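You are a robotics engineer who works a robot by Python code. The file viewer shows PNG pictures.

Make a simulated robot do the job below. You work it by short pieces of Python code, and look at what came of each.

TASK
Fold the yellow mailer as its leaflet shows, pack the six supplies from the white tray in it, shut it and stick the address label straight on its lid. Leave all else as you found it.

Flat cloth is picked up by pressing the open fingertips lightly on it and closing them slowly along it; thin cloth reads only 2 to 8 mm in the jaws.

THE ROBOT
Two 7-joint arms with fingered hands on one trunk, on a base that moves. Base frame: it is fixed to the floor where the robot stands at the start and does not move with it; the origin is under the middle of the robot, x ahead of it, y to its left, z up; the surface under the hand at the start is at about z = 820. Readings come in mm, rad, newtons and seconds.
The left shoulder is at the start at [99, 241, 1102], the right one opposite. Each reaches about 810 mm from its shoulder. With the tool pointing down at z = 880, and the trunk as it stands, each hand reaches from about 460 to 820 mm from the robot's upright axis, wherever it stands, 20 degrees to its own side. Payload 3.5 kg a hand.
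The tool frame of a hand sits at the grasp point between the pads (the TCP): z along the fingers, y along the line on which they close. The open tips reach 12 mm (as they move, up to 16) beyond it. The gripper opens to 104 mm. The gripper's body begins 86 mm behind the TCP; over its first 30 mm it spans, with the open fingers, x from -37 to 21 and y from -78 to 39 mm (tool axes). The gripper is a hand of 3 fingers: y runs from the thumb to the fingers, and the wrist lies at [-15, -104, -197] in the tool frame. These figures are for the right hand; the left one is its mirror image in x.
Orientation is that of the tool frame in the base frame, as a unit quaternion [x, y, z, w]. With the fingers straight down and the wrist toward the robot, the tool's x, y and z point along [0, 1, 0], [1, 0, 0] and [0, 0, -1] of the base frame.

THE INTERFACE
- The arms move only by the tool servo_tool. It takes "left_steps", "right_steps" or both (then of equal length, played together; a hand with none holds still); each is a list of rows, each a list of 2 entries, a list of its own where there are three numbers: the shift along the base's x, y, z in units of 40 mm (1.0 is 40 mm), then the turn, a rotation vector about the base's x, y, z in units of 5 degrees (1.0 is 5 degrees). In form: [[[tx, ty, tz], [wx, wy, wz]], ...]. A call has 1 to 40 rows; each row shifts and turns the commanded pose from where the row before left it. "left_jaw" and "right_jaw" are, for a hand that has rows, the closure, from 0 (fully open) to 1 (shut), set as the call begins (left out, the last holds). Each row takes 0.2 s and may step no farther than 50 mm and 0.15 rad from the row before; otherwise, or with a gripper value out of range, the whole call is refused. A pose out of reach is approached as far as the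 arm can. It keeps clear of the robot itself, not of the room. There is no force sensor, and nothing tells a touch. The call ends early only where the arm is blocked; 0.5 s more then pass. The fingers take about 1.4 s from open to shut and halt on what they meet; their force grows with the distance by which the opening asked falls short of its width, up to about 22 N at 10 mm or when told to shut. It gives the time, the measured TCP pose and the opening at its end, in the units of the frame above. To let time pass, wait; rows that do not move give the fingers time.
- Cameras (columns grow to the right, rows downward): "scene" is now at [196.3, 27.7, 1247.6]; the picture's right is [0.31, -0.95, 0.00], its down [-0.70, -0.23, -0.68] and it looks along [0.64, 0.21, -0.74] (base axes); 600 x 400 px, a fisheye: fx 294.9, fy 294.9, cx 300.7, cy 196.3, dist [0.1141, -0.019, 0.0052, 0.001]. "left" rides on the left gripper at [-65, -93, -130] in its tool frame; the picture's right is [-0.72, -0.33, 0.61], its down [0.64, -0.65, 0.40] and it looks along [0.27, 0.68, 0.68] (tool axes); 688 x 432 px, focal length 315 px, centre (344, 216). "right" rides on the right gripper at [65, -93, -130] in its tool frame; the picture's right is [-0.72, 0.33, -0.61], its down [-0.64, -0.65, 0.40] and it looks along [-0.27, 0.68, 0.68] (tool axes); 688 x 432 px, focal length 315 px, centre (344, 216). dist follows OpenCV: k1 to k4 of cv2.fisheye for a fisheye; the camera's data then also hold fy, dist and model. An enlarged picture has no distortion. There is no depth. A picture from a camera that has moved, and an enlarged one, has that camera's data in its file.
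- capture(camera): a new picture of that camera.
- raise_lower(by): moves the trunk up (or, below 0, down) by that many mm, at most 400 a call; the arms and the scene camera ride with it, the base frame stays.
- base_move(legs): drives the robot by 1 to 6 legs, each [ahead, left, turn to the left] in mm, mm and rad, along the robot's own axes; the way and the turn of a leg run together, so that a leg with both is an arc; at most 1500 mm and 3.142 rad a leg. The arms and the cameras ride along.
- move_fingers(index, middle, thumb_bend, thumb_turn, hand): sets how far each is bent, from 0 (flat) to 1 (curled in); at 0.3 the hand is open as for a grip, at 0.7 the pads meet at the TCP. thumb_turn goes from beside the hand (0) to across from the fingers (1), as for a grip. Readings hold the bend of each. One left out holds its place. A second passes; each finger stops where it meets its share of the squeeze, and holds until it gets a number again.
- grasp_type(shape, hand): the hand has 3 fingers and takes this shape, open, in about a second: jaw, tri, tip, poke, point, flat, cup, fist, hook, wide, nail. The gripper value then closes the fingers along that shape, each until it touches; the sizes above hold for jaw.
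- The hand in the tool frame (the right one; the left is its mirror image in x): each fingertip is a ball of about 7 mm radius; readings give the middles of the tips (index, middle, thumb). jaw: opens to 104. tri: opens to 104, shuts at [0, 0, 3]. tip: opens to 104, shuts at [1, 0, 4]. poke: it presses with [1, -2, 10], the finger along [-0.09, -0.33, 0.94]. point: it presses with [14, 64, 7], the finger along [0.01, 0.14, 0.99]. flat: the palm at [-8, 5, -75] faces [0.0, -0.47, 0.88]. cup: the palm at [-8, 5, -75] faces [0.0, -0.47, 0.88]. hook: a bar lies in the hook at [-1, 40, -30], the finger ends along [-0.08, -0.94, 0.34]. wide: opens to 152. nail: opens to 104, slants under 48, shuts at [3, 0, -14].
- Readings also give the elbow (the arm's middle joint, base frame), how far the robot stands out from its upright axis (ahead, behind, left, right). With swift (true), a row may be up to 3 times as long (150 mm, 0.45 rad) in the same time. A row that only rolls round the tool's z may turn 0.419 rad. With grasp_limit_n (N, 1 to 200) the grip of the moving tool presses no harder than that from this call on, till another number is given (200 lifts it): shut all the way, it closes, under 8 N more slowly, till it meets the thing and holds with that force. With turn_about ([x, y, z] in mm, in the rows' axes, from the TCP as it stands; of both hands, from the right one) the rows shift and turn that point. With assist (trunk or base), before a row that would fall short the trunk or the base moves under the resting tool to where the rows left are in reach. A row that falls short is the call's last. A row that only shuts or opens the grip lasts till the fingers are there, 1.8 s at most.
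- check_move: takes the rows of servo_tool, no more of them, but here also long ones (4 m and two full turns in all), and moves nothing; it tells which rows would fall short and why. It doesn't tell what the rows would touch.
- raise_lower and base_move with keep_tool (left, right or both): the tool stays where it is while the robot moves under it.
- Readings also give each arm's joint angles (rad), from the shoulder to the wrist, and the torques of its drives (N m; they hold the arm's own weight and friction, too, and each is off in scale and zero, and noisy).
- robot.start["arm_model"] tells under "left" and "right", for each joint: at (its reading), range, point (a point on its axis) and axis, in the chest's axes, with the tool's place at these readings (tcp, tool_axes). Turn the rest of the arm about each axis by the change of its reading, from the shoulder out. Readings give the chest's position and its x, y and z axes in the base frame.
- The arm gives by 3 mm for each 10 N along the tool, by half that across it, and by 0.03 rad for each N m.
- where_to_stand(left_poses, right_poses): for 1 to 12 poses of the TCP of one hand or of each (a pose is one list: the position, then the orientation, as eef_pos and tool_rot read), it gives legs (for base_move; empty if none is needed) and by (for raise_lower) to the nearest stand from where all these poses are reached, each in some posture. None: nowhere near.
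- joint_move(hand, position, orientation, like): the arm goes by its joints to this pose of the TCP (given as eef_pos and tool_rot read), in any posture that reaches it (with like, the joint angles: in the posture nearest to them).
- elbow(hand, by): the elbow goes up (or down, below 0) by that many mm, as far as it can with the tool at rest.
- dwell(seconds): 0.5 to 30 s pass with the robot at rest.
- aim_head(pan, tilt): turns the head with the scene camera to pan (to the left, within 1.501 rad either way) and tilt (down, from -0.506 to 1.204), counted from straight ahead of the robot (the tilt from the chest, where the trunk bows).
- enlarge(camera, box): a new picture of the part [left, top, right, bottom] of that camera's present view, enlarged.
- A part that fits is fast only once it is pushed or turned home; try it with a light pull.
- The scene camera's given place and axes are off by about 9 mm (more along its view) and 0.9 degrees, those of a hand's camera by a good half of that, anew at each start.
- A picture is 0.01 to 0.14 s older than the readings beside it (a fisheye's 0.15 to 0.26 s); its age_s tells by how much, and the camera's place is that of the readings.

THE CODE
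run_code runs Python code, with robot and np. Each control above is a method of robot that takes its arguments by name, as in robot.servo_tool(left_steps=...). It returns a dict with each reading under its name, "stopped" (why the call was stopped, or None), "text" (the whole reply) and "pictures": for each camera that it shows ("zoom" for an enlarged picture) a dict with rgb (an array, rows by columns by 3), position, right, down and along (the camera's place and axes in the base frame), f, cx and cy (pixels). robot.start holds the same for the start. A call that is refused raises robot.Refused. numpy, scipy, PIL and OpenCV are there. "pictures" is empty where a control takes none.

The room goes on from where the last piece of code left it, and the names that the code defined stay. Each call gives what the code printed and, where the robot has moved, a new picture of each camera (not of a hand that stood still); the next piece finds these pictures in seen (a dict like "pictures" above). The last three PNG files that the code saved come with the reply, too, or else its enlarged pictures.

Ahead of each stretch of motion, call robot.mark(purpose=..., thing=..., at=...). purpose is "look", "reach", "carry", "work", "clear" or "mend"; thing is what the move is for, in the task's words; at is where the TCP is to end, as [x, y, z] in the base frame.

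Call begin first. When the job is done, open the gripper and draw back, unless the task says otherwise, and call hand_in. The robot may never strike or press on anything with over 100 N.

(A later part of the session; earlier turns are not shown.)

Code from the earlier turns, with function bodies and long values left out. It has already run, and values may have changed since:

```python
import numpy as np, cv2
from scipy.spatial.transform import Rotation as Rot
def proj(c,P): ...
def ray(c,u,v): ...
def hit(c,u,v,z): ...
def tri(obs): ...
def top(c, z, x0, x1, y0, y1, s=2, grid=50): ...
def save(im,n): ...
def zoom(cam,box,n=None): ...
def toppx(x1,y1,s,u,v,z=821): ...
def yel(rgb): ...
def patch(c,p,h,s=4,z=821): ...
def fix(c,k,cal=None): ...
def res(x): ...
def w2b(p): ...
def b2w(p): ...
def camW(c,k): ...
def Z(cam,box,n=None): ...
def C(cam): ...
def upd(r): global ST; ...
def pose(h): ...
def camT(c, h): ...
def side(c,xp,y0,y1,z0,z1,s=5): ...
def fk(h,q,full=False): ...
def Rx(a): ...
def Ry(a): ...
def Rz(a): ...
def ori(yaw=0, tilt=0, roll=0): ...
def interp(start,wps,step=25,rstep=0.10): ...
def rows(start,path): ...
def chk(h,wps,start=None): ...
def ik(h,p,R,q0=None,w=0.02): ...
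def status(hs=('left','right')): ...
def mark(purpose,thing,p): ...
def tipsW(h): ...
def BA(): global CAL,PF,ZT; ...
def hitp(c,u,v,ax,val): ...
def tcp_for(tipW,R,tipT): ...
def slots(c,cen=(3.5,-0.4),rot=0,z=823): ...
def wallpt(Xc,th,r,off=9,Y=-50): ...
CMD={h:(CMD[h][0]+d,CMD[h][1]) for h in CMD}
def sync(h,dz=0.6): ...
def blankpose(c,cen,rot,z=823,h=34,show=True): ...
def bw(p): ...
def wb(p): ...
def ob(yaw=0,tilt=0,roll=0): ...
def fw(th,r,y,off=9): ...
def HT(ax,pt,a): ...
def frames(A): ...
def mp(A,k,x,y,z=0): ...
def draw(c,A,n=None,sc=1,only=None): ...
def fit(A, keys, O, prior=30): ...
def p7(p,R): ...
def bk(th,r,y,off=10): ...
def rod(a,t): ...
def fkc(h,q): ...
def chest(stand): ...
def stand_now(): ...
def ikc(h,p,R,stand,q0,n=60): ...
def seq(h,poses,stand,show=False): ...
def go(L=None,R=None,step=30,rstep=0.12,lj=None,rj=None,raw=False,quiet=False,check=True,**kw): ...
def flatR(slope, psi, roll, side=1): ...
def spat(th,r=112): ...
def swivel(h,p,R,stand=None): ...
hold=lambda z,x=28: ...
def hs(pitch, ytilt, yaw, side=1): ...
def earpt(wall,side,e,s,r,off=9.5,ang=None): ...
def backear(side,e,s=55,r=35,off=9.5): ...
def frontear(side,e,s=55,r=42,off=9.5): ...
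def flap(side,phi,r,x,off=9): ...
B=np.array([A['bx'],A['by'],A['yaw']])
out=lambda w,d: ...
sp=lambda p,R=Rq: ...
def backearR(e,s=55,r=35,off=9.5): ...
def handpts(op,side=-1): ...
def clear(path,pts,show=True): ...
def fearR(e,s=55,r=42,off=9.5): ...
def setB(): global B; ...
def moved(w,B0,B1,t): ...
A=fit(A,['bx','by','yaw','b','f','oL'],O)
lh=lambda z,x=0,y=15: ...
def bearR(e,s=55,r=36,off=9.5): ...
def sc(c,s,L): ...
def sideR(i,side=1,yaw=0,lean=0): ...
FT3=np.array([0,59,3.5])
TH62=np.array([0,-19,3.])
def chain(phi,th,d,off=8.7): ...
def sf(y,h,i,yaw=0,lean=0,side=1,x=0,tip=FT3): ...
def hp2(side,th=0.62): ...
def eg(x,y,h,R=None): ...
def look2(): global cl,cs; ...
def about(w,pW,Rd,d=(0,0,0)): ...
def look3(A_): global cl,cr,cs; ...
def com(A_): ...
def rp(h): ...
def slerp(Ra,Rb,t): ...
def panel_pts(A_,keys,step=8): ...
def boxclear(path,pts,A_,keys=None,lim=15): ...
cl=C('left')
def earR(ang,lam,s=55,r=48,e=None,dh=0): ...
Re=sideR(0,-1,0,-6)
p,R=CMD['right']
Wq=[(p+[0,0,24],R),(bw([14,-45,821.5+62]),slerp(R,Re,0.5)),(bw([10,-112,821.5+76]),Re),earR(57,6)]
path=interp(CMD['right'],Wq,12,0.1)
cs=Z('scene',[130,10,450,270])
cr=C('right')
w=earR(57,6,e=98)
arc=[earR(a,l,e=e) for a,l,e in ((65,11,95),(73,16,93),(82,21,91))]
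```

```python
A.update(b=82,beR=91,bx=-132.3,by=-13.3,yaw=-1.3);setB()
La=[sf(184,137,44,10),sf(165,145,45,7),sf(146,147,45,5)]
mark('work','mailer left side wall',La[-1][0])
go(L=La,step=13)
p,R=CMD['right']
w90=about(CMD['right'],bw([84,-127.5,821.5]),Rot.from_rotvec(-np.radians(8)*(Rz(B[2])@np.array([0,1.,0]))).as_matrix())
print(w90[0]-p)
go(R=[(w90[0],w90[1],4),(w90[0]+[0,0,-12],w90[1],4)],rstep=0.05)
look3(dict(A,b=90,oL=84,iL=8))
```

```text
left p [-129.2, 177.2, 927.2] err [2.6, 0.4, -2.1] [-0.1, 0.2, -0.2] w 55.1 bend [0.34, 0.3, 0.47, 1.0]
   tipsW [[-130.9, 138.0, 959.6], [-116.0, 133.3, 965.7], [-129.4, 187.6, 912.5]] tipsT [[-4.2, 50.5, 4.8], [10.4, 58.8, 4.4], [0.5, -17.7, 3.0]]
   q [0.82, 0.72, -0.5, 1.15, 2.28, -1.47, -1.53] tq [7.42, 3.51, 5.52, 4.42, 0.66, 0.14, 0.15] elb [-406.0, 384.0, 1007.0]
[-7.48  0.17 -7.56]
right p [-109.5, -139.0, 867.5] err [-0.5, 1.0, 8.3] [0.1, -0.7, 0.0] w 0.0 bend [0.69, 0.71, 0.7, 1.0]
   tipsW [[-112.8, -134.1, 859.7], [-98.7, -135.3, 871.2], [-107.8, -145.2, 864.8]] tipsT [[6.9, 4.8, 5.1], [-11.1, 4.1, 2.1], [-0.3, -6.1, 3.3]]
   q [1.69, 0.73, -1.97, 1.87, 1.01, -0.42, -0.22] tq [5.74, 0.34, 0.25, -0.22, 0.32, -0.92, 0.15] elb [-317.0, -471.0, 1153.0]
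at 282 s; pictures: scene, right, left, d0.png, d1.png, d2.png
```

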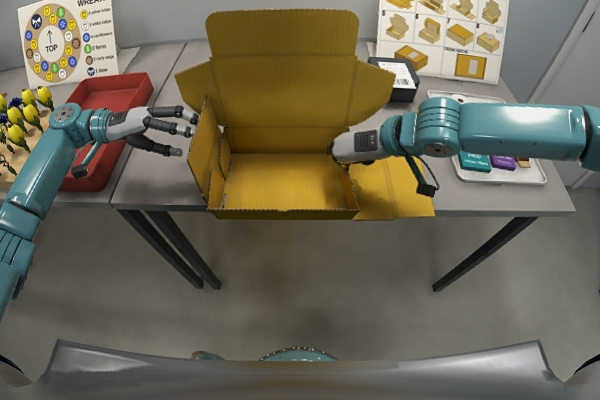

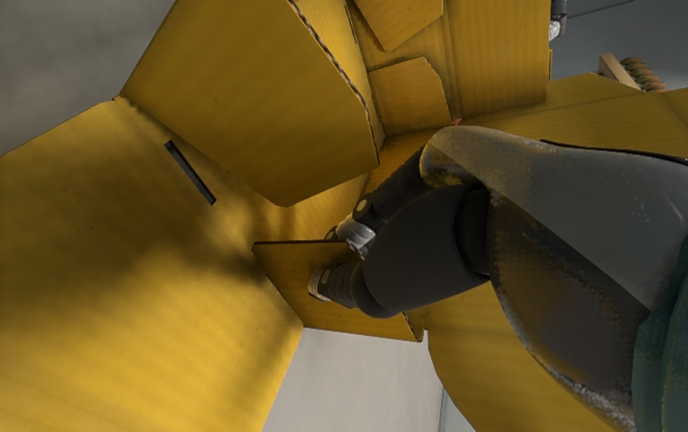

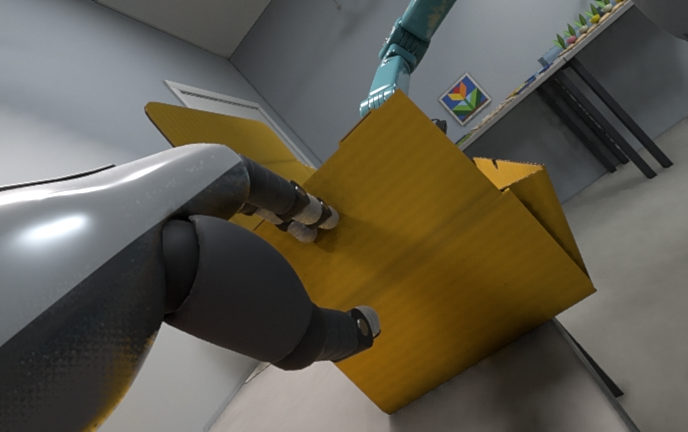

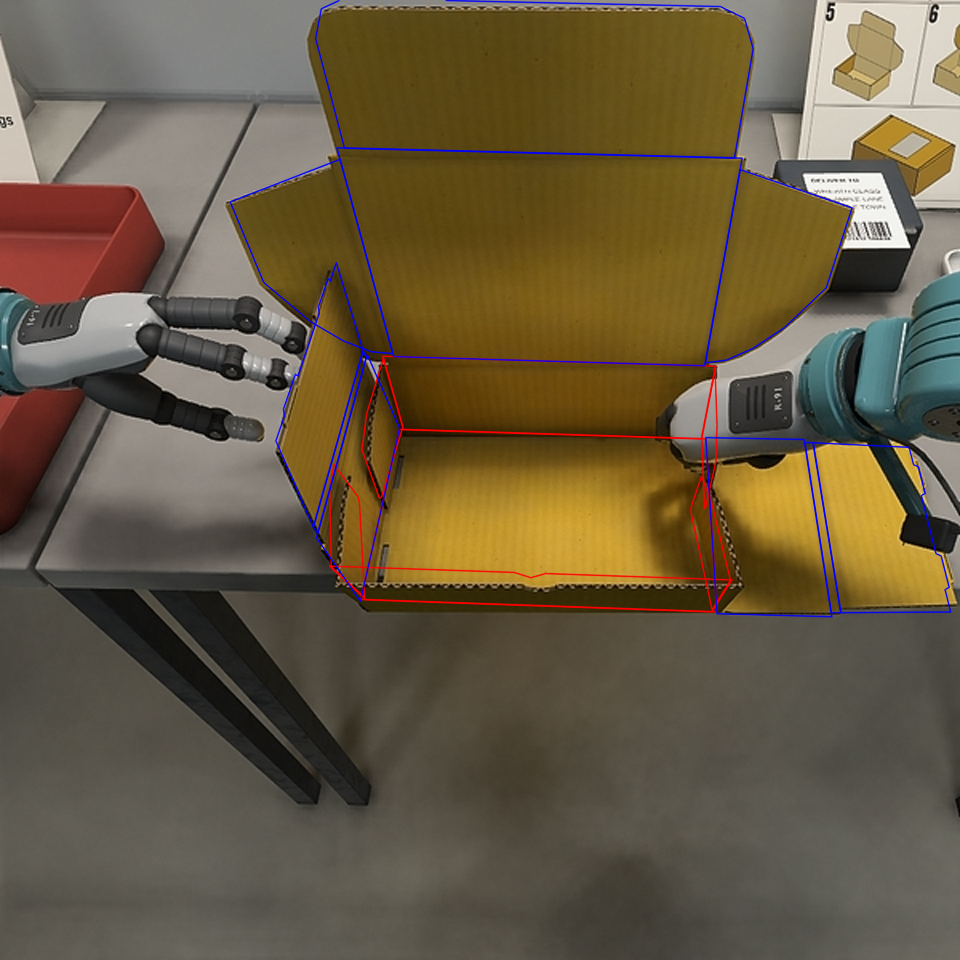

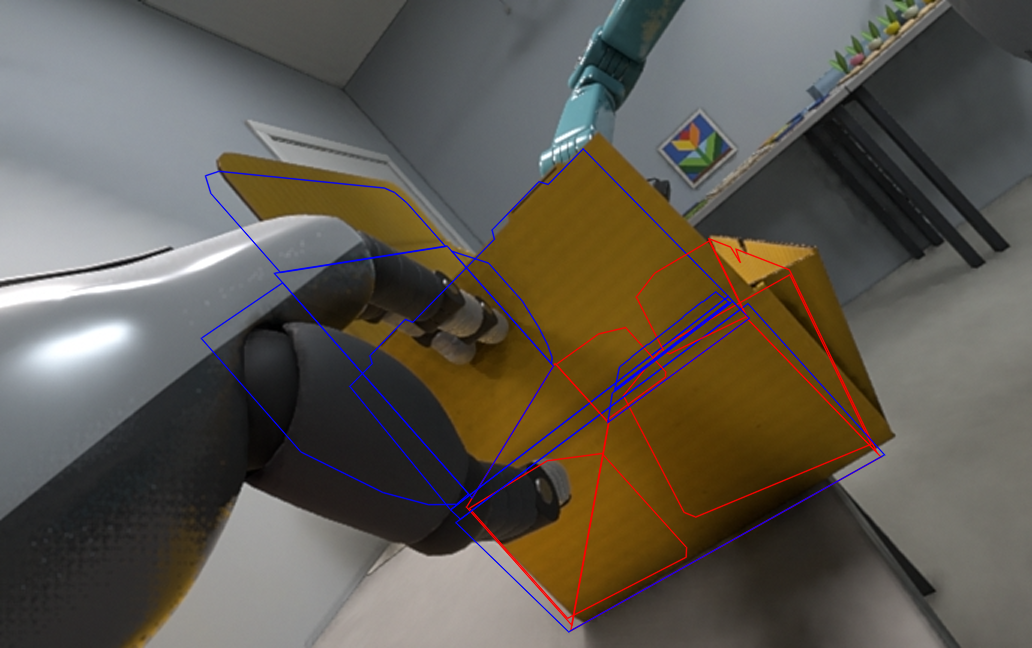

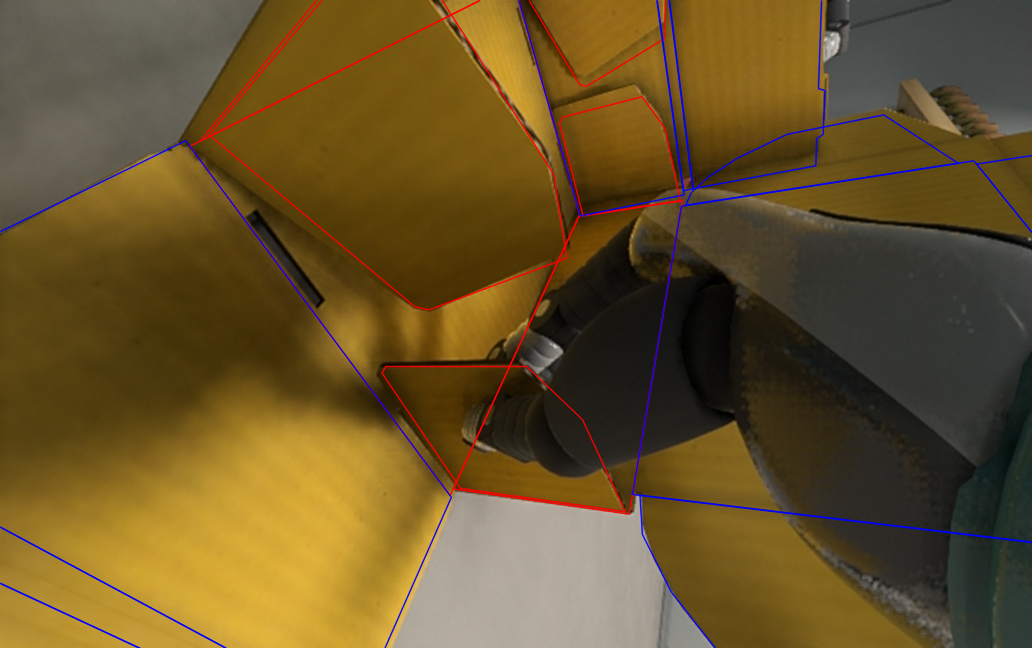

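```python
O=sc(cs,1.6,[(329,157,'lid',331,119.5),(745,158,'lid',331,-119.5),(336,583,'f',-167.5,128),(742,586,'f',-167.5,-128),(277,450,'iL',-79,302),(331,269,'iL',79,302),(348,476,'feL',-150,207.5),(399,471,'base',44.5,125),(384,563,'base',-44.5,125),(227,204,'wL',300,193),(853,206,'wR',300,-193),(368,611,'base',-84,131.5),(722,612,'base',-84,-131.5),(957,604,'iR',-79,-302),(387,508,'beL',92,207.5),(402,435,'base',84,131.5)])+\
  sc(cr,1.5,[(580,215,'base',84,131.5),(184,142,'base',-84,-131.5),(285,259,'base',-44.5,-125),(638,85,'beL',150,207.5),(554,106,'beL',92,207.5),(452,492,'base',84,-131.5),(632,514,'b',167,-128),(818,162,'iL',79,302),(879,109,'wL',300,193),(567,246,'feR',-150,-207.5)])+\
  sc(cl,1.5,[(598,134,'iL',-79,302),(895,435,'base',-84,131.5),(585,622,'base',84,131.5),(818,248,'f',-167.5,128),(762,284,'oL',-85.5,215)])
A2=fit(dict(A,b=90,oL=84,iL=8),['b','lid','f','feL','feR','beL','oL','iL','wL','wR','bx','by','yaw'],O)
A.update(A2);setB();print([ (wb(t)-[0,0,821.5]).round() for t in tipsW('left')])
z=Z('right',[400,0,660,170],'z1.png');z=Z('scene',[185,80,255,160],'z2.png')
```

```text
{'b': np.float64(90.4), 'lid': np.float64(0.2), 'f': np.float64(72.0), 'feL': np.float64(86.8), 'feR': np.float64(100.6), 'beL': np.float64(89.8), 'oL': np.float64(86.8), 'iL': np.float64(0.9), 'wL': np.float64(1.2), 'wR': np.float64(-2.7), 'bx': np.float64(-137.1), 'by': np.float64(-15.6), 'yaw': np.float64(0.3)} res [3.1, -0.4, -1.5, 1.4, -0.9, 1.1, -0.7, 1.7, 0.4, 1.7, 0.4, 1.1, -0.0, -0.3, -0.1, 1.3, -1.1, 0.8, 0.7, 0.8, -0.9, 0.3, -1.7, -0.8, 0.9, 0.8, -0.7, 2.3, -0.5, -0.5, -2.6, 1.1, -1.9, -6.3, -7.8, 5.4, 0.1, 1.4, -0.3, 1.1, 2.0, 1.9, -1.9, 1.6, -2.4, -1.4, -1.0, -6.2, 3.6, 0.4, 0.8, 0.1, 1.6, -0.9, 0.3, 3.3, -1.3, 1.1, -1.0, 0.7, -0.3, 0.6]
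[array([  3., 152., 142.]), array([ 21., 149., 145.]), array([  7., 203.,  92.])]
at 282 s; pictures: z1.png, z2.png
```

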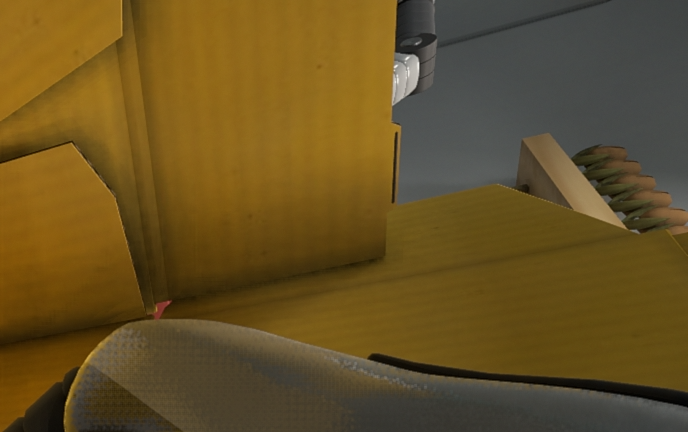

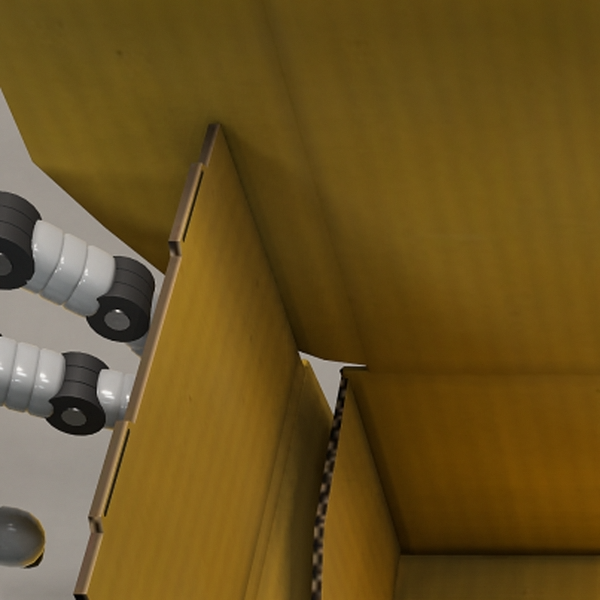

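```python
X0=6
Lb_=[sf(130,147,45,3,x=X0),sf(112,144,45,0,x=X0),sf(96,137,44,x=X0),sf(85,126,42,x=X0),sf(77,111,36,x=X0)]
for w in Lb_: print((wb(w[0]+w[1]@TH62)-[0,0,821.5]).round(1))
mark('work','mailer left inner wall',Lb_[-1][0])
go(L=Lb_,step=10)
status(('right',))
look3(dict(A,oL=91,sL=35,iL=35))
```

```text
[  3.1 185.4  92.2]
[  6.  167.5  89.2]
[  6.  152.5  83.2]
[  6.  143.3  74.2]
[  6.  140.4  65.6]
left p [-129.7, 111.9, 902.5] err [2.1, 0.7, 1.8] [-0.5, -0.4, 0.3] w 61.2 bend [0.31, 0.33, 0.62, 1.0]
   tipsW [[-135.7, 64.2, 934.2], [-115.5, 65.5, 931.9], [-129.0, 125.2, 890.3]] tipsT [[-6.3, 57.2, 2.8], [13.9, 54.9, 4.1], [0.8, -17.9, 2.0]]
   q [0.86, 0.65, -0.63, 1.27, 2.12, -1.33, -1.44] tq [5.32, 2.47, 1.8, 3.55, -0.23, -0.62, 0.09] elb [-391.0, 362.0, 1001.0]
right p [-109.2, -138.6, 867.3] err [-0.2, 1.4, 8.1] [0.1, -0.6, 0.0] w 0.0 bend [0.69, 0.71, 0.7, 1.0]
   tipsW [[-110.9, -133.3, 859.9], [-98.4, -133.9, 871.3], [-107.5, -144.8, 864.6]] tipsT [[5.3, 5.2, 5.5], [-11.2, 5.1, 1.8], [-0.3, -6.1, 3.3]]
   q [1.69, 0.73, -1.97, 1.87, 1.01, -0.42, -0.22] tq [5.91, 0.74, 0.19, -0.08, 0.38, -1.09, 0.22] elb [-320.0, -466.0, 1157.0]
at 284 s; pictures: scene, left, d0.png, d1.png, d2.png
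```

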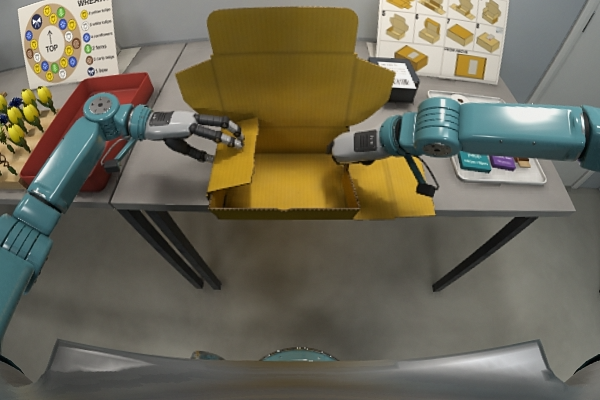

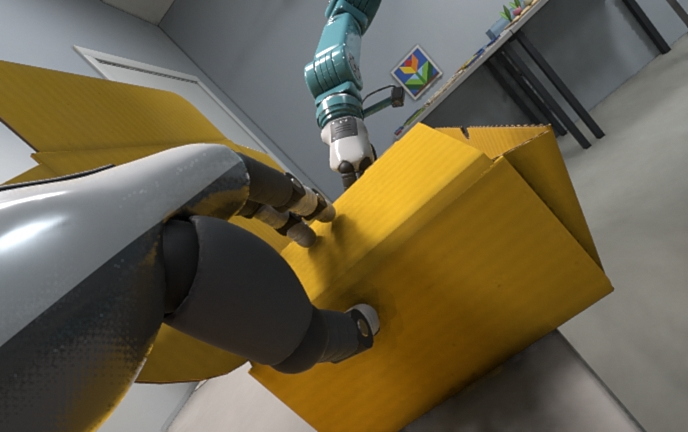

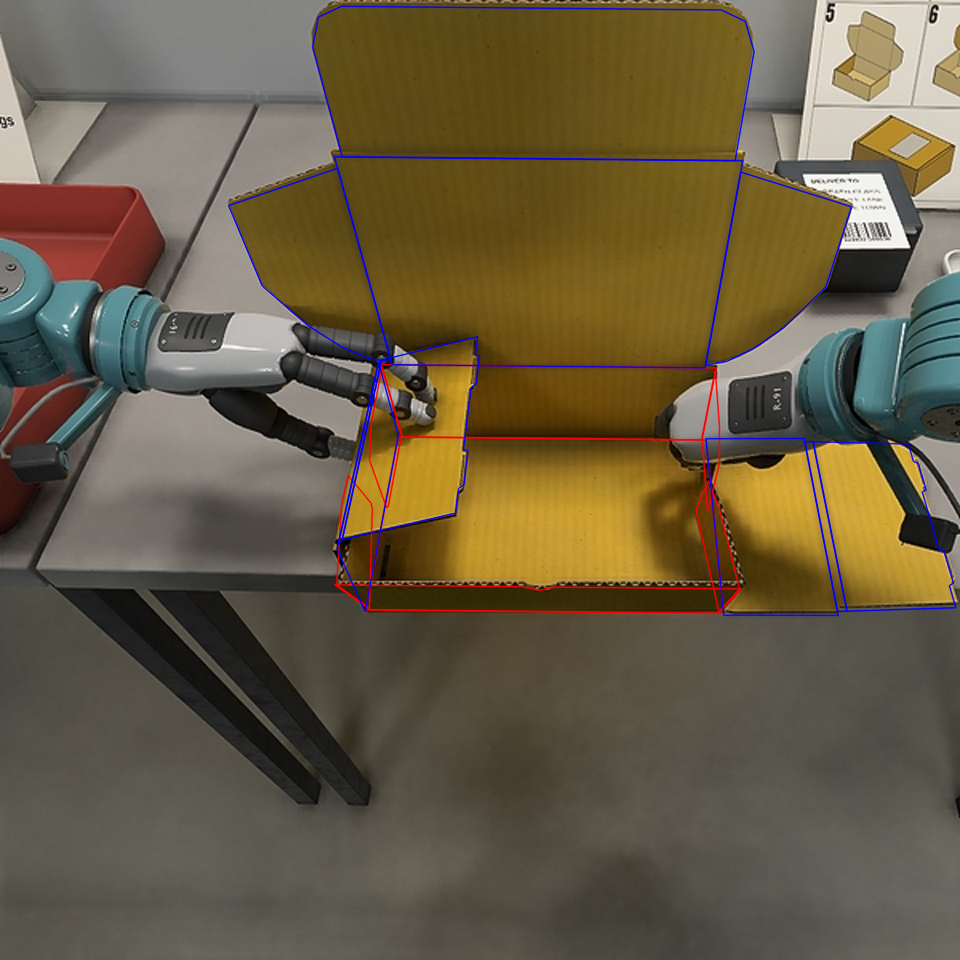

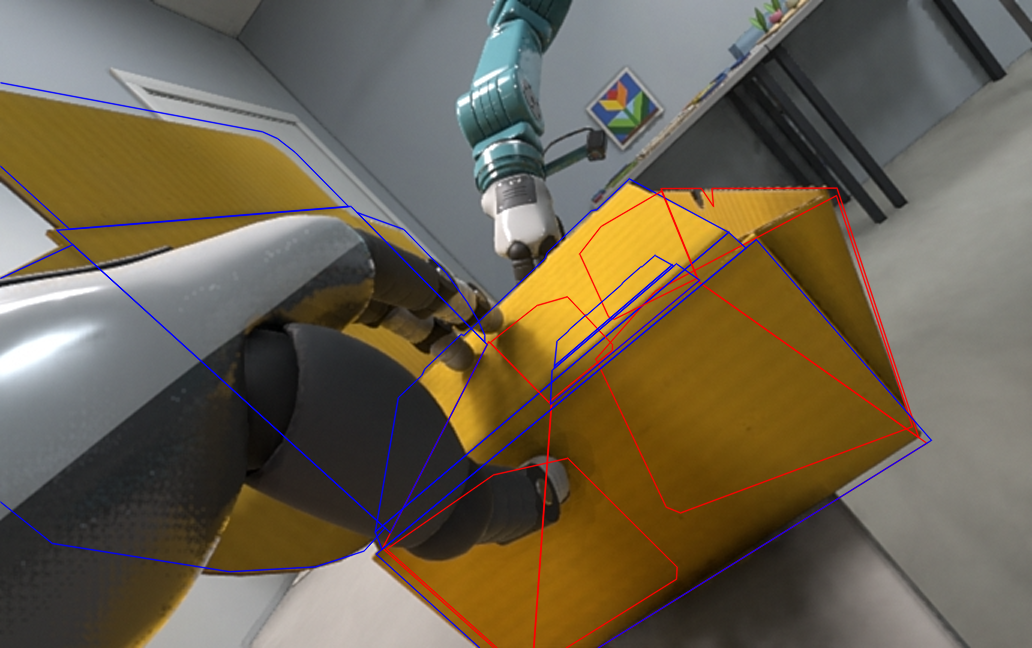

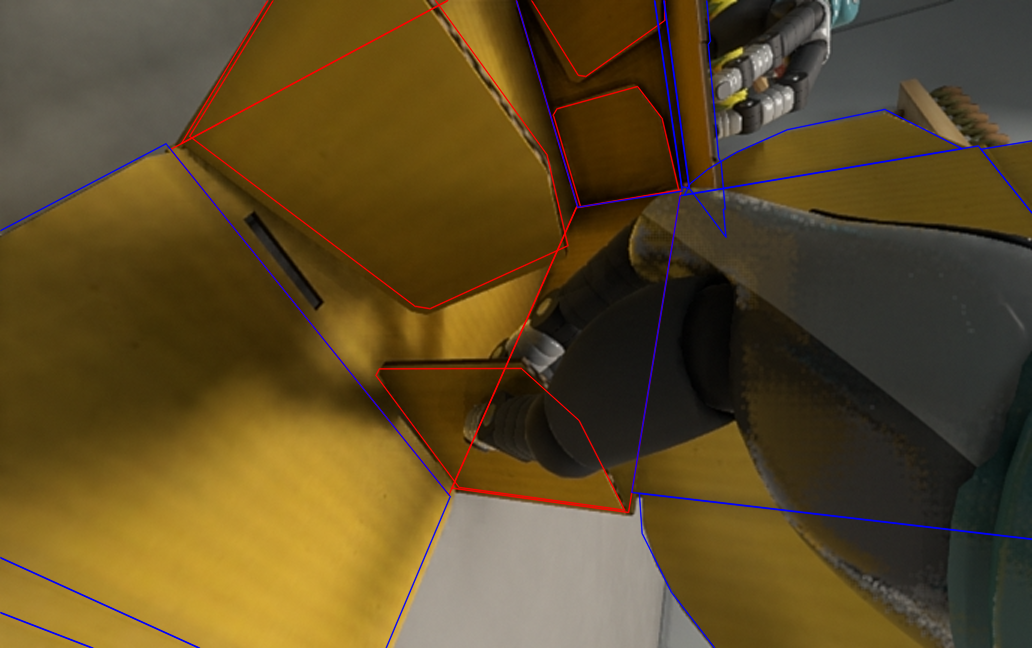

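```python
Lc_=[sf(71.5,96,29,x=X0),sf(67,80,21,x=X0)]
for w in Lc_: print((wb(w[0]+w[1]@TH62)-[0,0,821.5]).round(1))
go(L=Lc_,step=4,rstep=0.04)
status(('right',))
look3(dict(A,oL=91,sL=50,iL=50))
```

```text
[  6.  140.   58.6]
[  6.  140.   52.5]
STOPPED None []
left p [-127.9, 111.7, 900.6] err [3.9, 4.0, 17.0] [-4.5, -1.1, 0.9] w 62.9 bend [0.29, 0.29, 0.62, 1.0]
   tipsW [[-128.4, 56.1, 924.0], [-117.0, 54.7, 925.9], [-128.8, 127.7, 891.6]] tipsT [[-1.3, 60.3, 2.8], [10.1, 62.5, 2.0], [-0.7, -18.3, 1.2]]
   q [0.93, 0.68, -0.71, 1.38, 1.95, -1.28, -1.28] tq [-1.39, -0.37, -10.24, 1.1, -2.97, -1.12, -0.1] elb [-386.0, 369.0, 1015.0]
Traceback (most recent call last):
  File "code146", line 3, in <module>
    go(L=Lc_,step=4,rstep=0.04)
    ~~^^^^^^^^^^^^^^^^^^^^^^^^^
  File "code48", line 21, in go
    raise RuntimeError('stopped')
RuntimeError: stopped
at 287 s; pictures: scene, left
```

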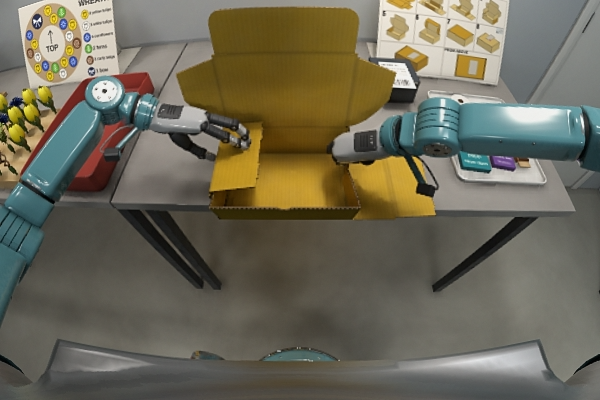

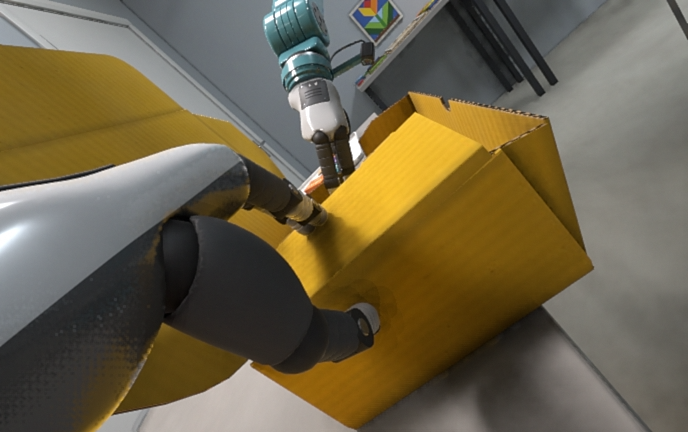

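```python
CMD['left']=Lc_[-1]
z1=Z('scene',[190,110,290,230],'z1.png');z2=Z('right',[330,0,530,170],'z2.png');z3=Z('left',[400,70,620,290],'z3.png')
```

```text
at 287 s; pictures: z1.png, z2.png, z3.png
```

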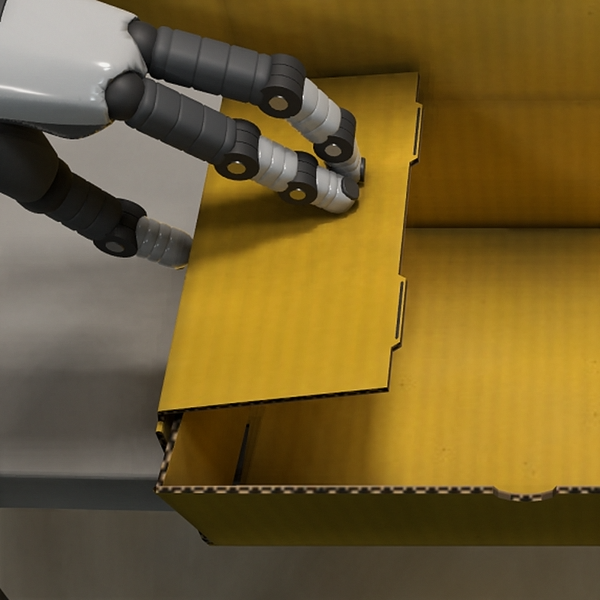

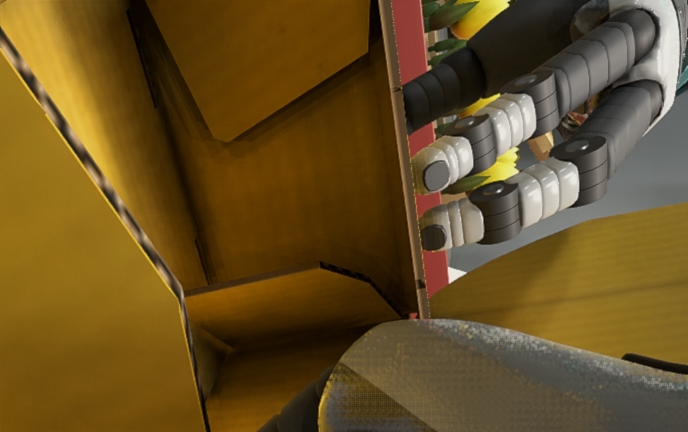

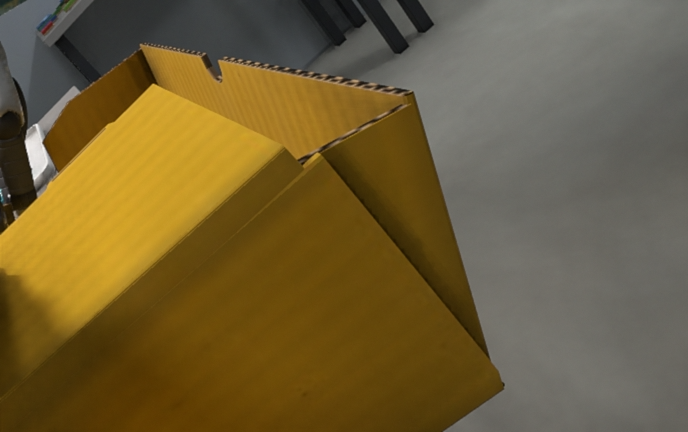

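```python
mark('mend','mailer left inner wall',Lb_[3][0])
go(L=[Lc_[0],Lb_[4],sf(83,123,41,x=X0)],step=9,rstep=0.07)
status(('right',))
z2=Z('right',[330,0,530,170],'z2.png')
cs=Z('scene',[110,60,430,290]);cl=C('left');A3=dict(A,oL=91,sL=28,iL=28);draw(cs,A3,'d0.png',sc=1.6);draw(cl,A3,'d1.png',sc=1.3)
```

```text
left p [-131.4, 113.8, 906.8] err [0.4, -0.5, -1.6] [0.1, 0.0, 0.0] w 60.7 bend [0.31, 0.24, 0.62, 1.0]
   tipsW [[-137.5, 68.8, 942.2], [-116.5, 61.0, 951.1], [-132.5, 124.7, 894.1]] tipsT [[-6.3, 57.1, 2.6], [14.6, 68.9, 1.1], [-1.0, -16.6, 2.4]]
   q [0.84, 0.64, -0.61, 1.23, 2.18, -1.36, -1.48] tq [7.61, 3.02, 5.82, 3.92, 0.54, 0.12, 0.1] elb [-397.0, 362.0, 998.0]
right p [-109.6, -138.0, 866.5] err [-0.7, 2.0, 7.3] [0.2, -0.6, 0.2] w 0.0 bend [0.7, 0.71, 0.7, 1.0]
   tipsW [[-111.4, -132.7, 859.1], [-98.3, -133.5, 869.3], [-107.9, -144.2, 863.7]] tipsT [[5.3, 5.2, 5.5], [-11.1, 4.9, 3.1], [-0.3, -6.1, 3.3]]
   q [1.69, 0.73, -1.97, 1.87, 1.01, -0.42, -0.22] tq [5.79, -0.09, 0.47, -0.65, 0.39, -0.76, 0.11] elb [-318.0, -467.0, 1152.0]
at 289 s; pictures: scene, left, z2.png, d0.png, d1.png
```

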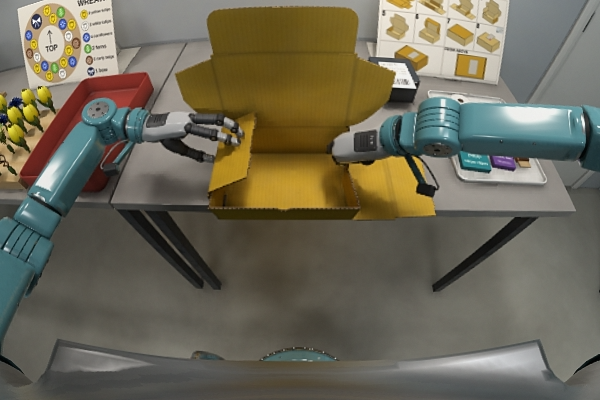

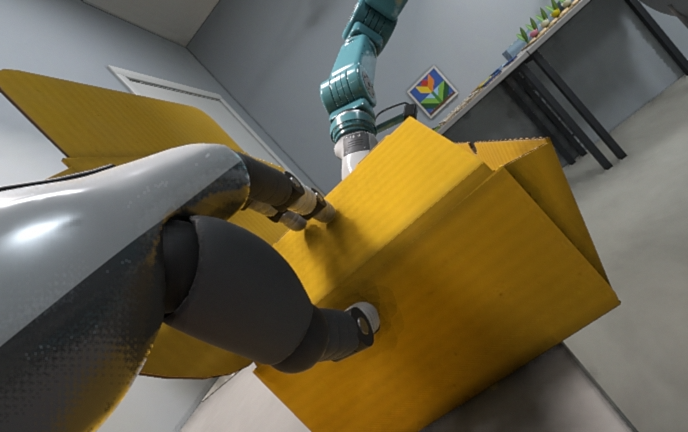

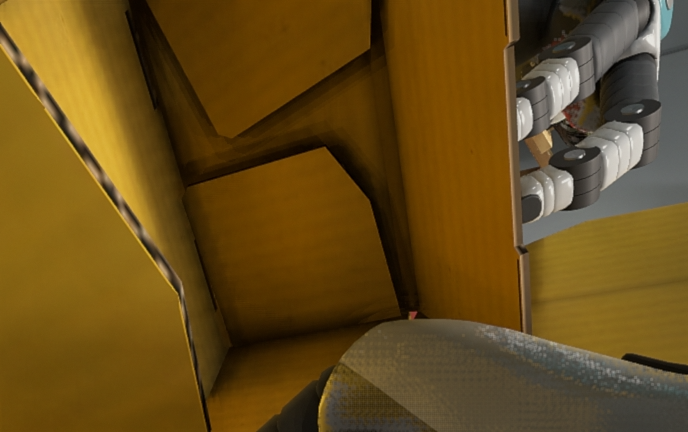

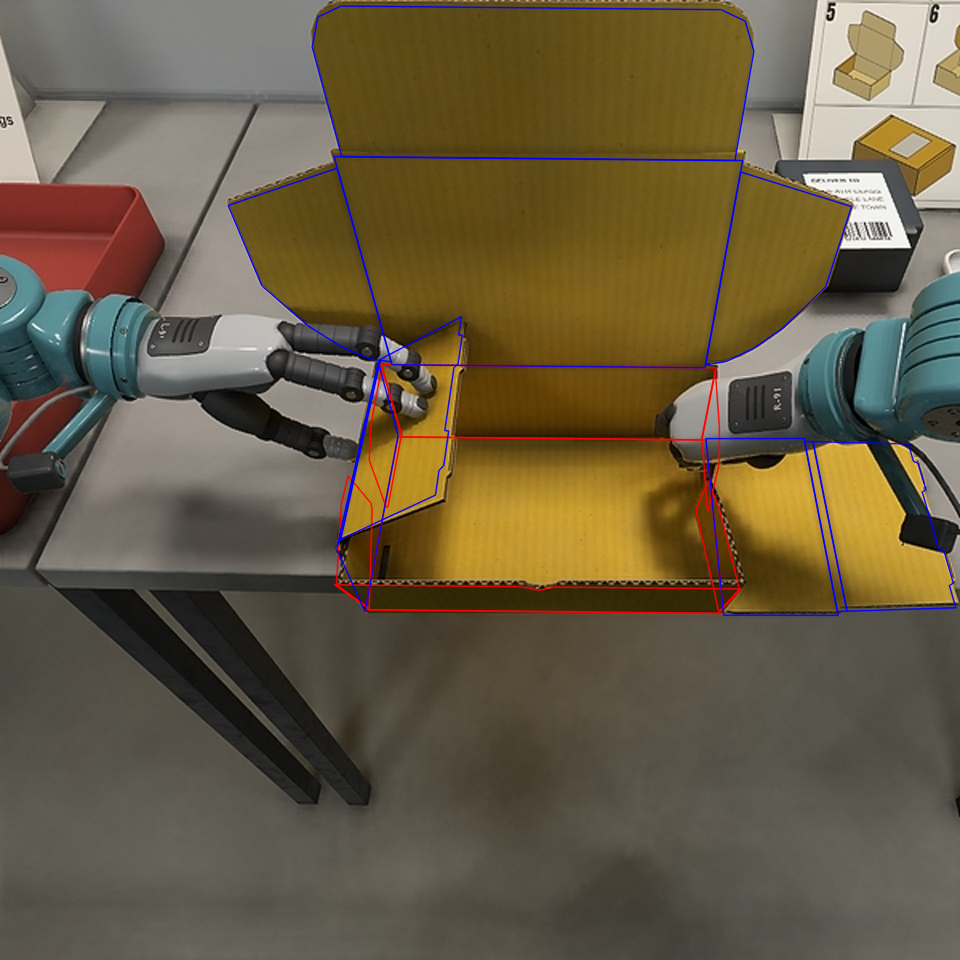

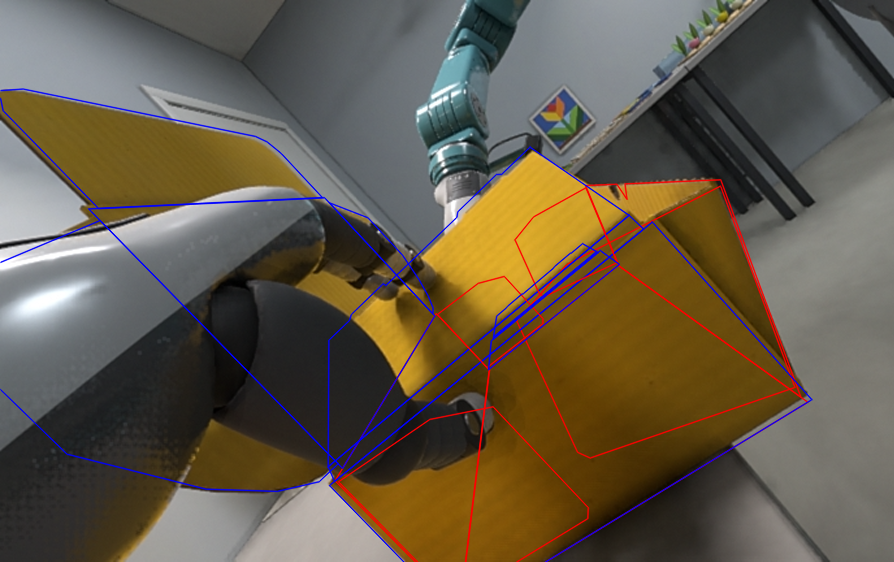

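```python
def ft(F,T,roll,fT=FT3,tT=np.array([0,-60,2.])):
    # F fingertip, T a point on the line to the thumb tip (B frame, h); roll>0 lays the hand over to its left
    F=np.array(F,float);T=np.array(T,float);y=F-T;y/=np.linalg.norm(y)
    z=np.array([0,0,-1.]);z=z-y*(z@y);z/=np.linalg.norm(z);z=Rot.from_rotvec(-np.radians(roll)*y).as_matrix()@z
    R=Rz(B[2])@np.stack([np.cross(y,z),y,z],1)
    return (tcp_for(bw(F+[0,0,821.5]),R,fT),R)
st=stand_now()
for roll in (0,15,30,45,60):
    Wf=[ft((-5,83,122),(-25,190,70),roll*.1),ft((-22,83,122),(-80,178,88),roll*.5),ft((-26,82,120),(-120,140,90),roll*.85),ft((-27,79,114),(-128,108,58),roll)]
    print(roll,Wf[-1][1][:,2].round(2),np.round(seq('left',interp(CMD['left'],Wf,30,0.15),st),2),chk('left',Wf)['text'][:110].replace('\n',' '))
```

```text
0 [ 0.45 -0.13 -0.88] [0.63 0.7  0.77 0.68 0.53 0.39 0.29 0.21 0.13 0.07 0.02 0.   0.  ] left hand would fall short: row 4 (row 4: joint 4 at its end (1 is at the shoulder); short by 8.0 mm and 0.122
15 [ 0.37 -0.37 -0.85] [0.63 0.69 0.75 0.74 0.61 0.49 0.41 0.33 0.25 0.18 0.12 0.08 0.06] every row is in reach left fingertips at the last pose, as now bent (base frame): [[435.0, 440.0, 936.0], [457
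30 [ 0.26 -0.59 -0.76] [0.62 0.68 0.73 0.79 0.7  0.61 0.53 0.46 0.39 0.31 0.26 0.22 0.19] every row is in reach left fingertips at the last pose, as now bent (base frame): [[435.0, 441.0, 937.0], [458
45 [ 0.13 -0.77 -0.62] [0.61 0.66 0.72 0.75 0.78 0.73 0.67 0.6  0.54 0.47 0.43 0.4  0.38] every row is in reach left fingertips at the last pose, as now bent (base frame): [[435.0, 442.0, 938.0], [458
60 [-0.01 -0.9  -0.44] [0.61 0.65 0.7  0.71 0.71 0.71 0.72 0.76 0.76 0.7  0.65 0.62 0.6  0.6 ] every row is in reach left fingertips at the last pose, as now bent (base frame): [[436.0, 443.0, 939.0], [457
at 289 s; pictures: scene
```

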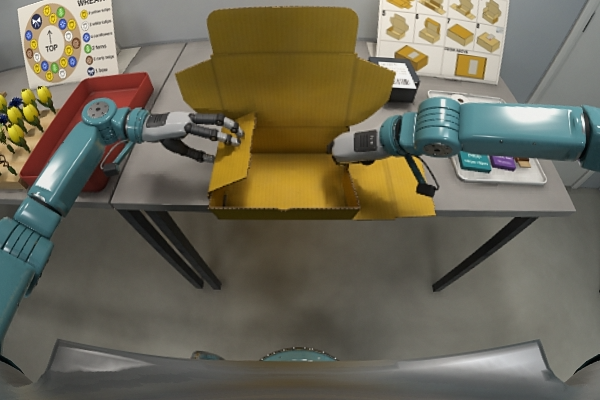

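```python
roll=35
Wf=[ft((-5,83,122),(-22,190,62),roll*.1),ft((-22,83,122),(-80,178,88),roll*.5),ft((-27,82,121),(-120,140,92),roll*.85),ft((-28,81,118),(-135,112,78),roll),ft((-28,79,115),(-127,106,55),roll)]
A3=dict(A,oL=87,sL=34,iL=34,f=73)
for w in Wf: print((wb(w[0]+w[1]@[0,-60,2])-[0,0,821.5]).round(1),(wb(w[0]+w[1]@[-6,59,3])-[0,0,821.5]).round(1),(wb(w[0]+w[1]@[11,59,4])-[0,0,821.5]).round(1))
P_=handpts(104,1);Pth={k:v for k,v in P_.items() if k not in('idx','mid')}
path=interp(CMD['left'],Wf,10,0.07);boxclear(path,Pth,A3,lim=25);clear(path,P_);print(chk('left',Wf)['text'][:40])
```

```text
[-21.4 186.5  65.7] [-11.   82.5 122.8] [  5.9  84.2 121. ]
[-81.1 180.7  88.6] [-27.1  80.7 124.2] [-12.6  87.4 118.4]
[-124.5  143.7   91.8] [-30.4  78.3 124.3] [-20.8  89.1 115.3]
[-135.7  113.1   78.9] [-30.5  76.9 121.6] [-23.4  88.7 111.7]
[-127.5  107.    56. ] [-31.1  75.  118.3] [-22.4  86.5 109.2]
25 {'f': (9, 'ip', 23), 'feL': (12, 'ip', 23), 'oL': (22, 'th', 14), 'sL': (24, 'th', 14), 'iL': (18, 'pipm', 24)}
{}
every row is in reach
left fingertips at
at 289 s; pictures: scene
```

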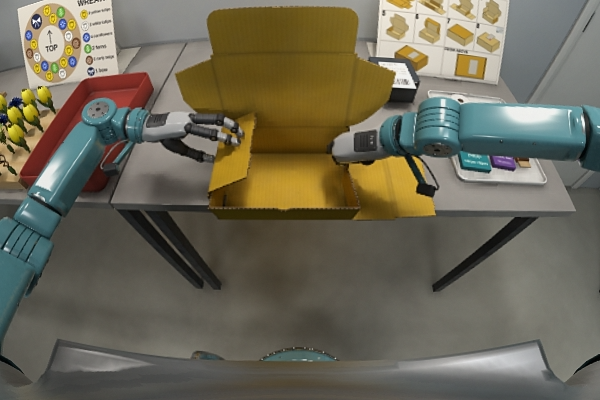

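```python
Wf=[ft((-5,83,122),(-22,190,62),roll*.1),ft((-22,81,123),(-80,178,88),roll*.5),ft((-27,78,124),(-120,140,92),roll*.85),ft((-28,76,123),(-135,110,80),roll),ft((-28,74,120),(-125,106,56),roll)]
mark('mend','mailer front wall',Wf[-1][0])
r=upd(robot.grasp_type(shape='jaw',hand='left'))
go(L=Wf,step=18,rstep=0.13)
status(('right',))
look3(dict(A,oL=87,sL=35,iL=35,f=73))
```

```text
left p [-214.4, 76.6, 912.5] err [-0.5, 0.6, -0.1] [-0.1, -0.1, 0.1] w 97.6 bend [0.3, 0.3, 0.35, 0.97]
   tipsW [[-169.5, 55.2, 945.5], [-160.1, 66.0, 935.5], [-261.3, 91.7, 880.9]] tipsT [[-6.4, 59.3, 2.5], [11.0, 58.8, 4.3], [0.3, -58.5, 0.4]]
   q [0.25, 1.04, -0.62, 2.24, 0.63, -0.22, 0.76] tq [3.55, 4.42, 5.04, 4.24, 0.11, 0.57, 0.11] elb [-532.0, 445.0, 1010.0]
right p [-109.5, -138.0, 866.3] err [-0.6, 2.0, 7.1] [0.2, -0.6, 0.2] w 0.0 bend [0.69, 0.71, 0.7, 1.0]
   tipsW [[-111.3, -132.7, 858.9], [-98.4, -132.4, 869.3], [-107.8, -144.1, 863.5]] tipsT [[5.3, 5.2, 5.5], [-11.0, 5.9, 2.8], [-0.3, -6.1, 3.3]]
   q [1.69, 0.73, -1.97, 1.87, 1.01, -0.42, -0.22] tq [5.89, 0.19, 0.31, -0.2, 0.32, -0.93, 0.16] elb [-318.0, -467.0, 1152.0]
at 294 s; pictures: scene, left, d0.png, d1.png, d2.png
```

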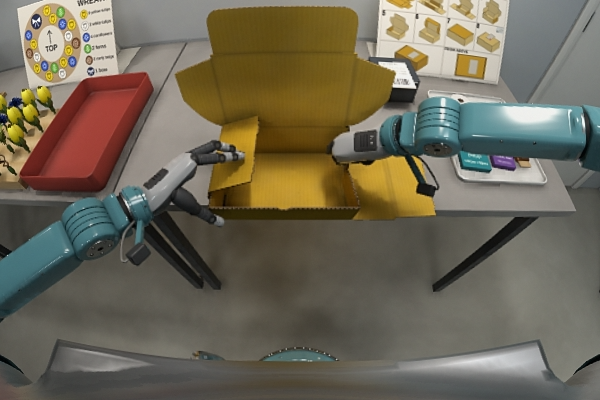

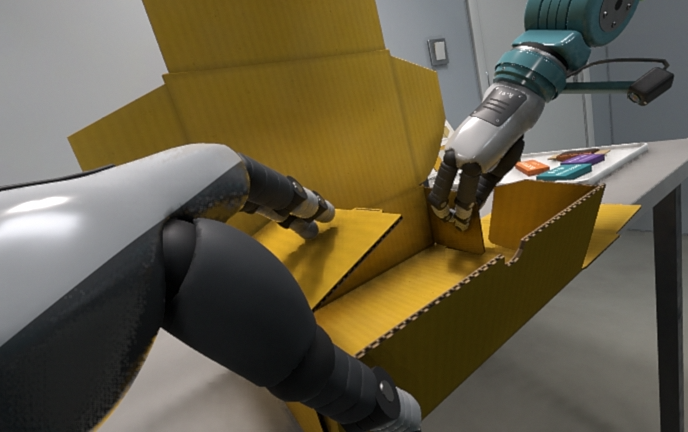

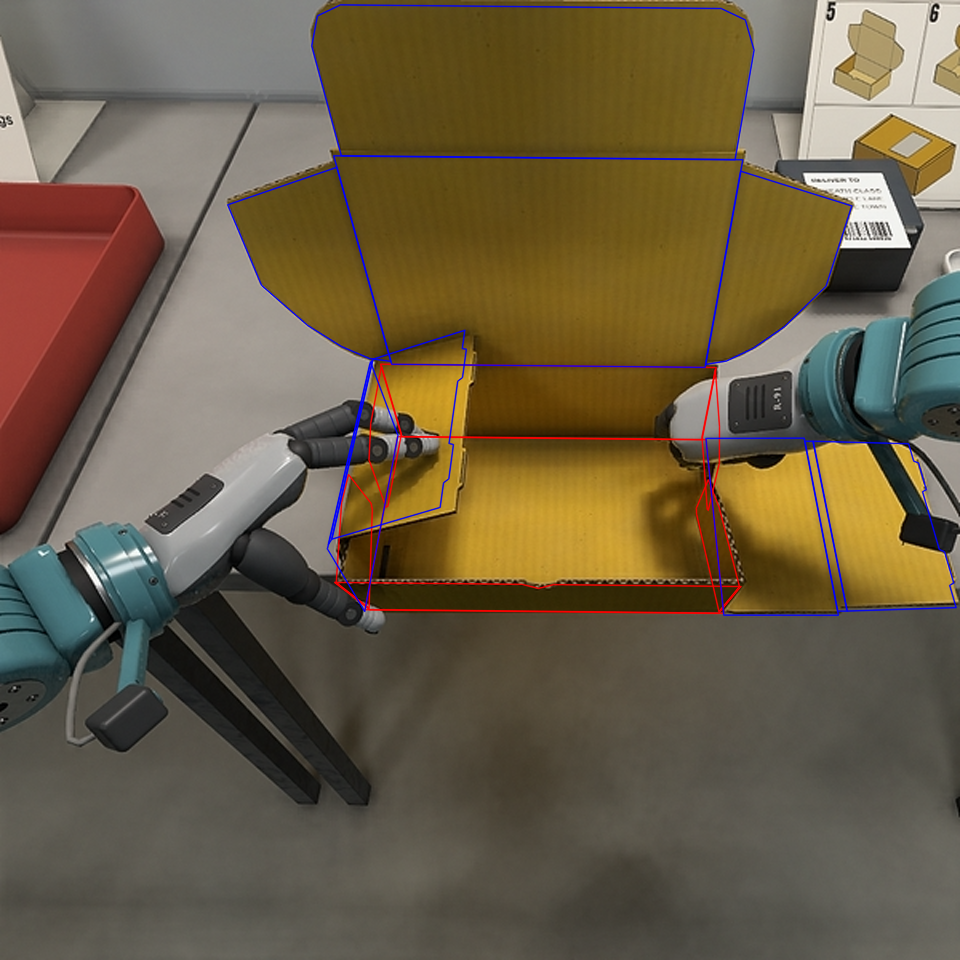

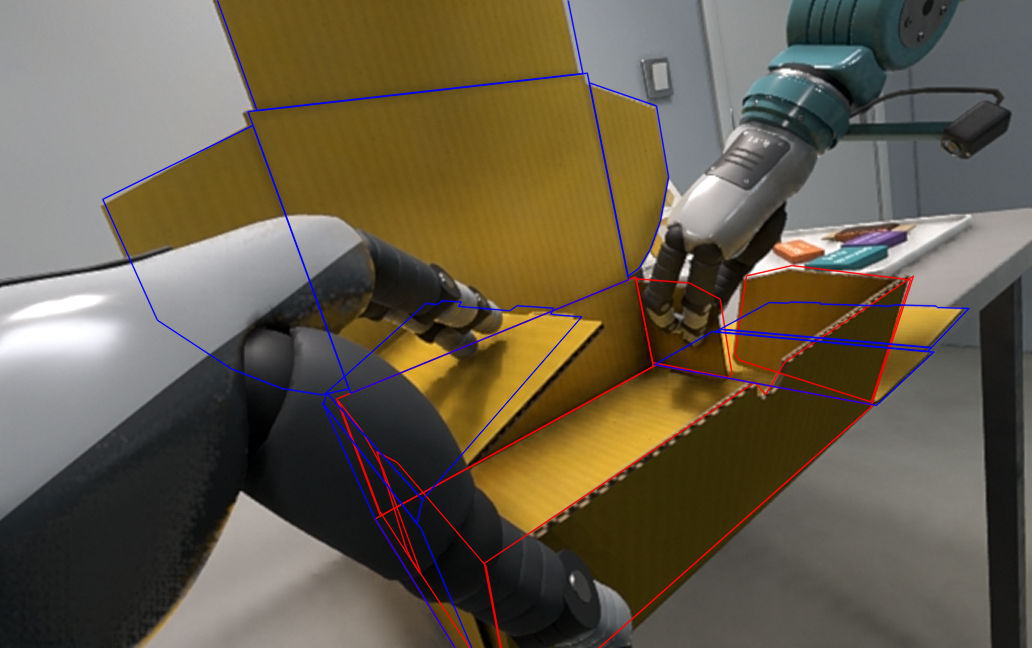

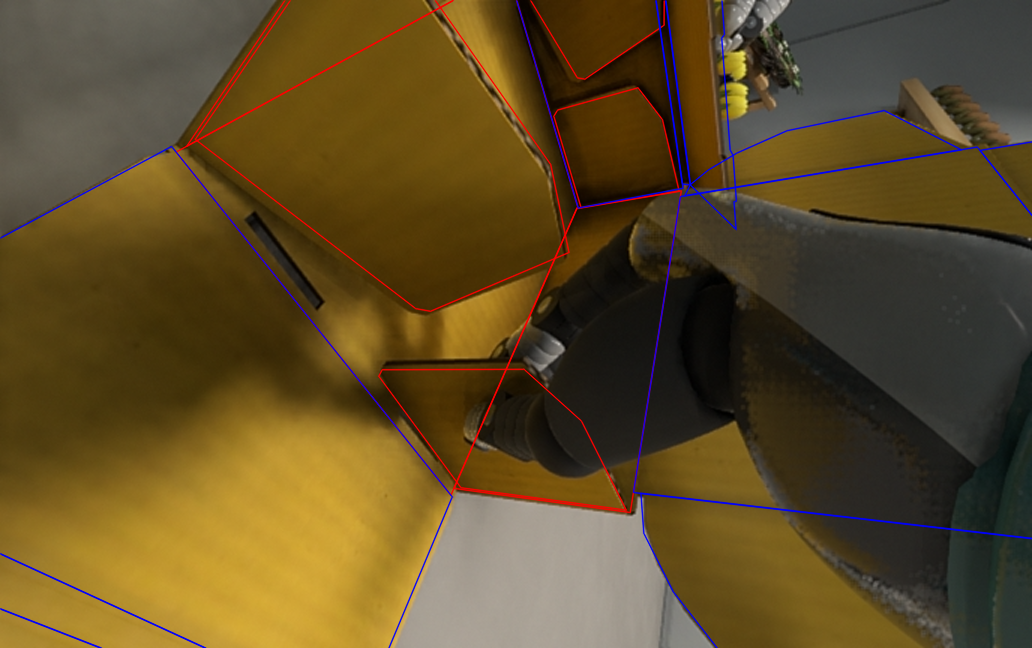

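```python
mark('work','mailer front wall',CMD['left'][0])
r=upd(robot.move_fingers(thumb_bend=0.56,hand='left'));status(('left',))
print([ (wb(t)-[0,0,821.5]).round() for t in tipsW('left')])
look3(dict(A,oL=90,sL=35,iL=35,f=86))
```

```text
left p [-214.4, 76.8, 913.0] err [-0.5, 0.8, 0.4] [-0.1, -0.0, -0.1] w 58.2 bend [0.3, 0.3, 0.61, 0.97]
   tipsW [[-169.5, 55.2, 945.9], [-160.0, 66.0, 935.9], [-228.7, 74.2, 907.7]] tipsT [[-6.4, 59.3, 2.5], [11.0, 58.8, 4.3], [-6.9, -13.7, 2.0]]
   q [0.25, 1.04, -0.62, 2.24, 0.63, -0.22, 0.76] tq [3.77, 4.28, 5.0, 3.61, 0.08, 0.58, 0.05] elb [-532.0, 442.0, 1011.0]
[array([-32.,  71., 124.]), array([-22.,  82., 114.]), array([-91.,  90.,  86.])]
at 295 s; pictures: scene, left, d0.png, d1.png, d2.png
```

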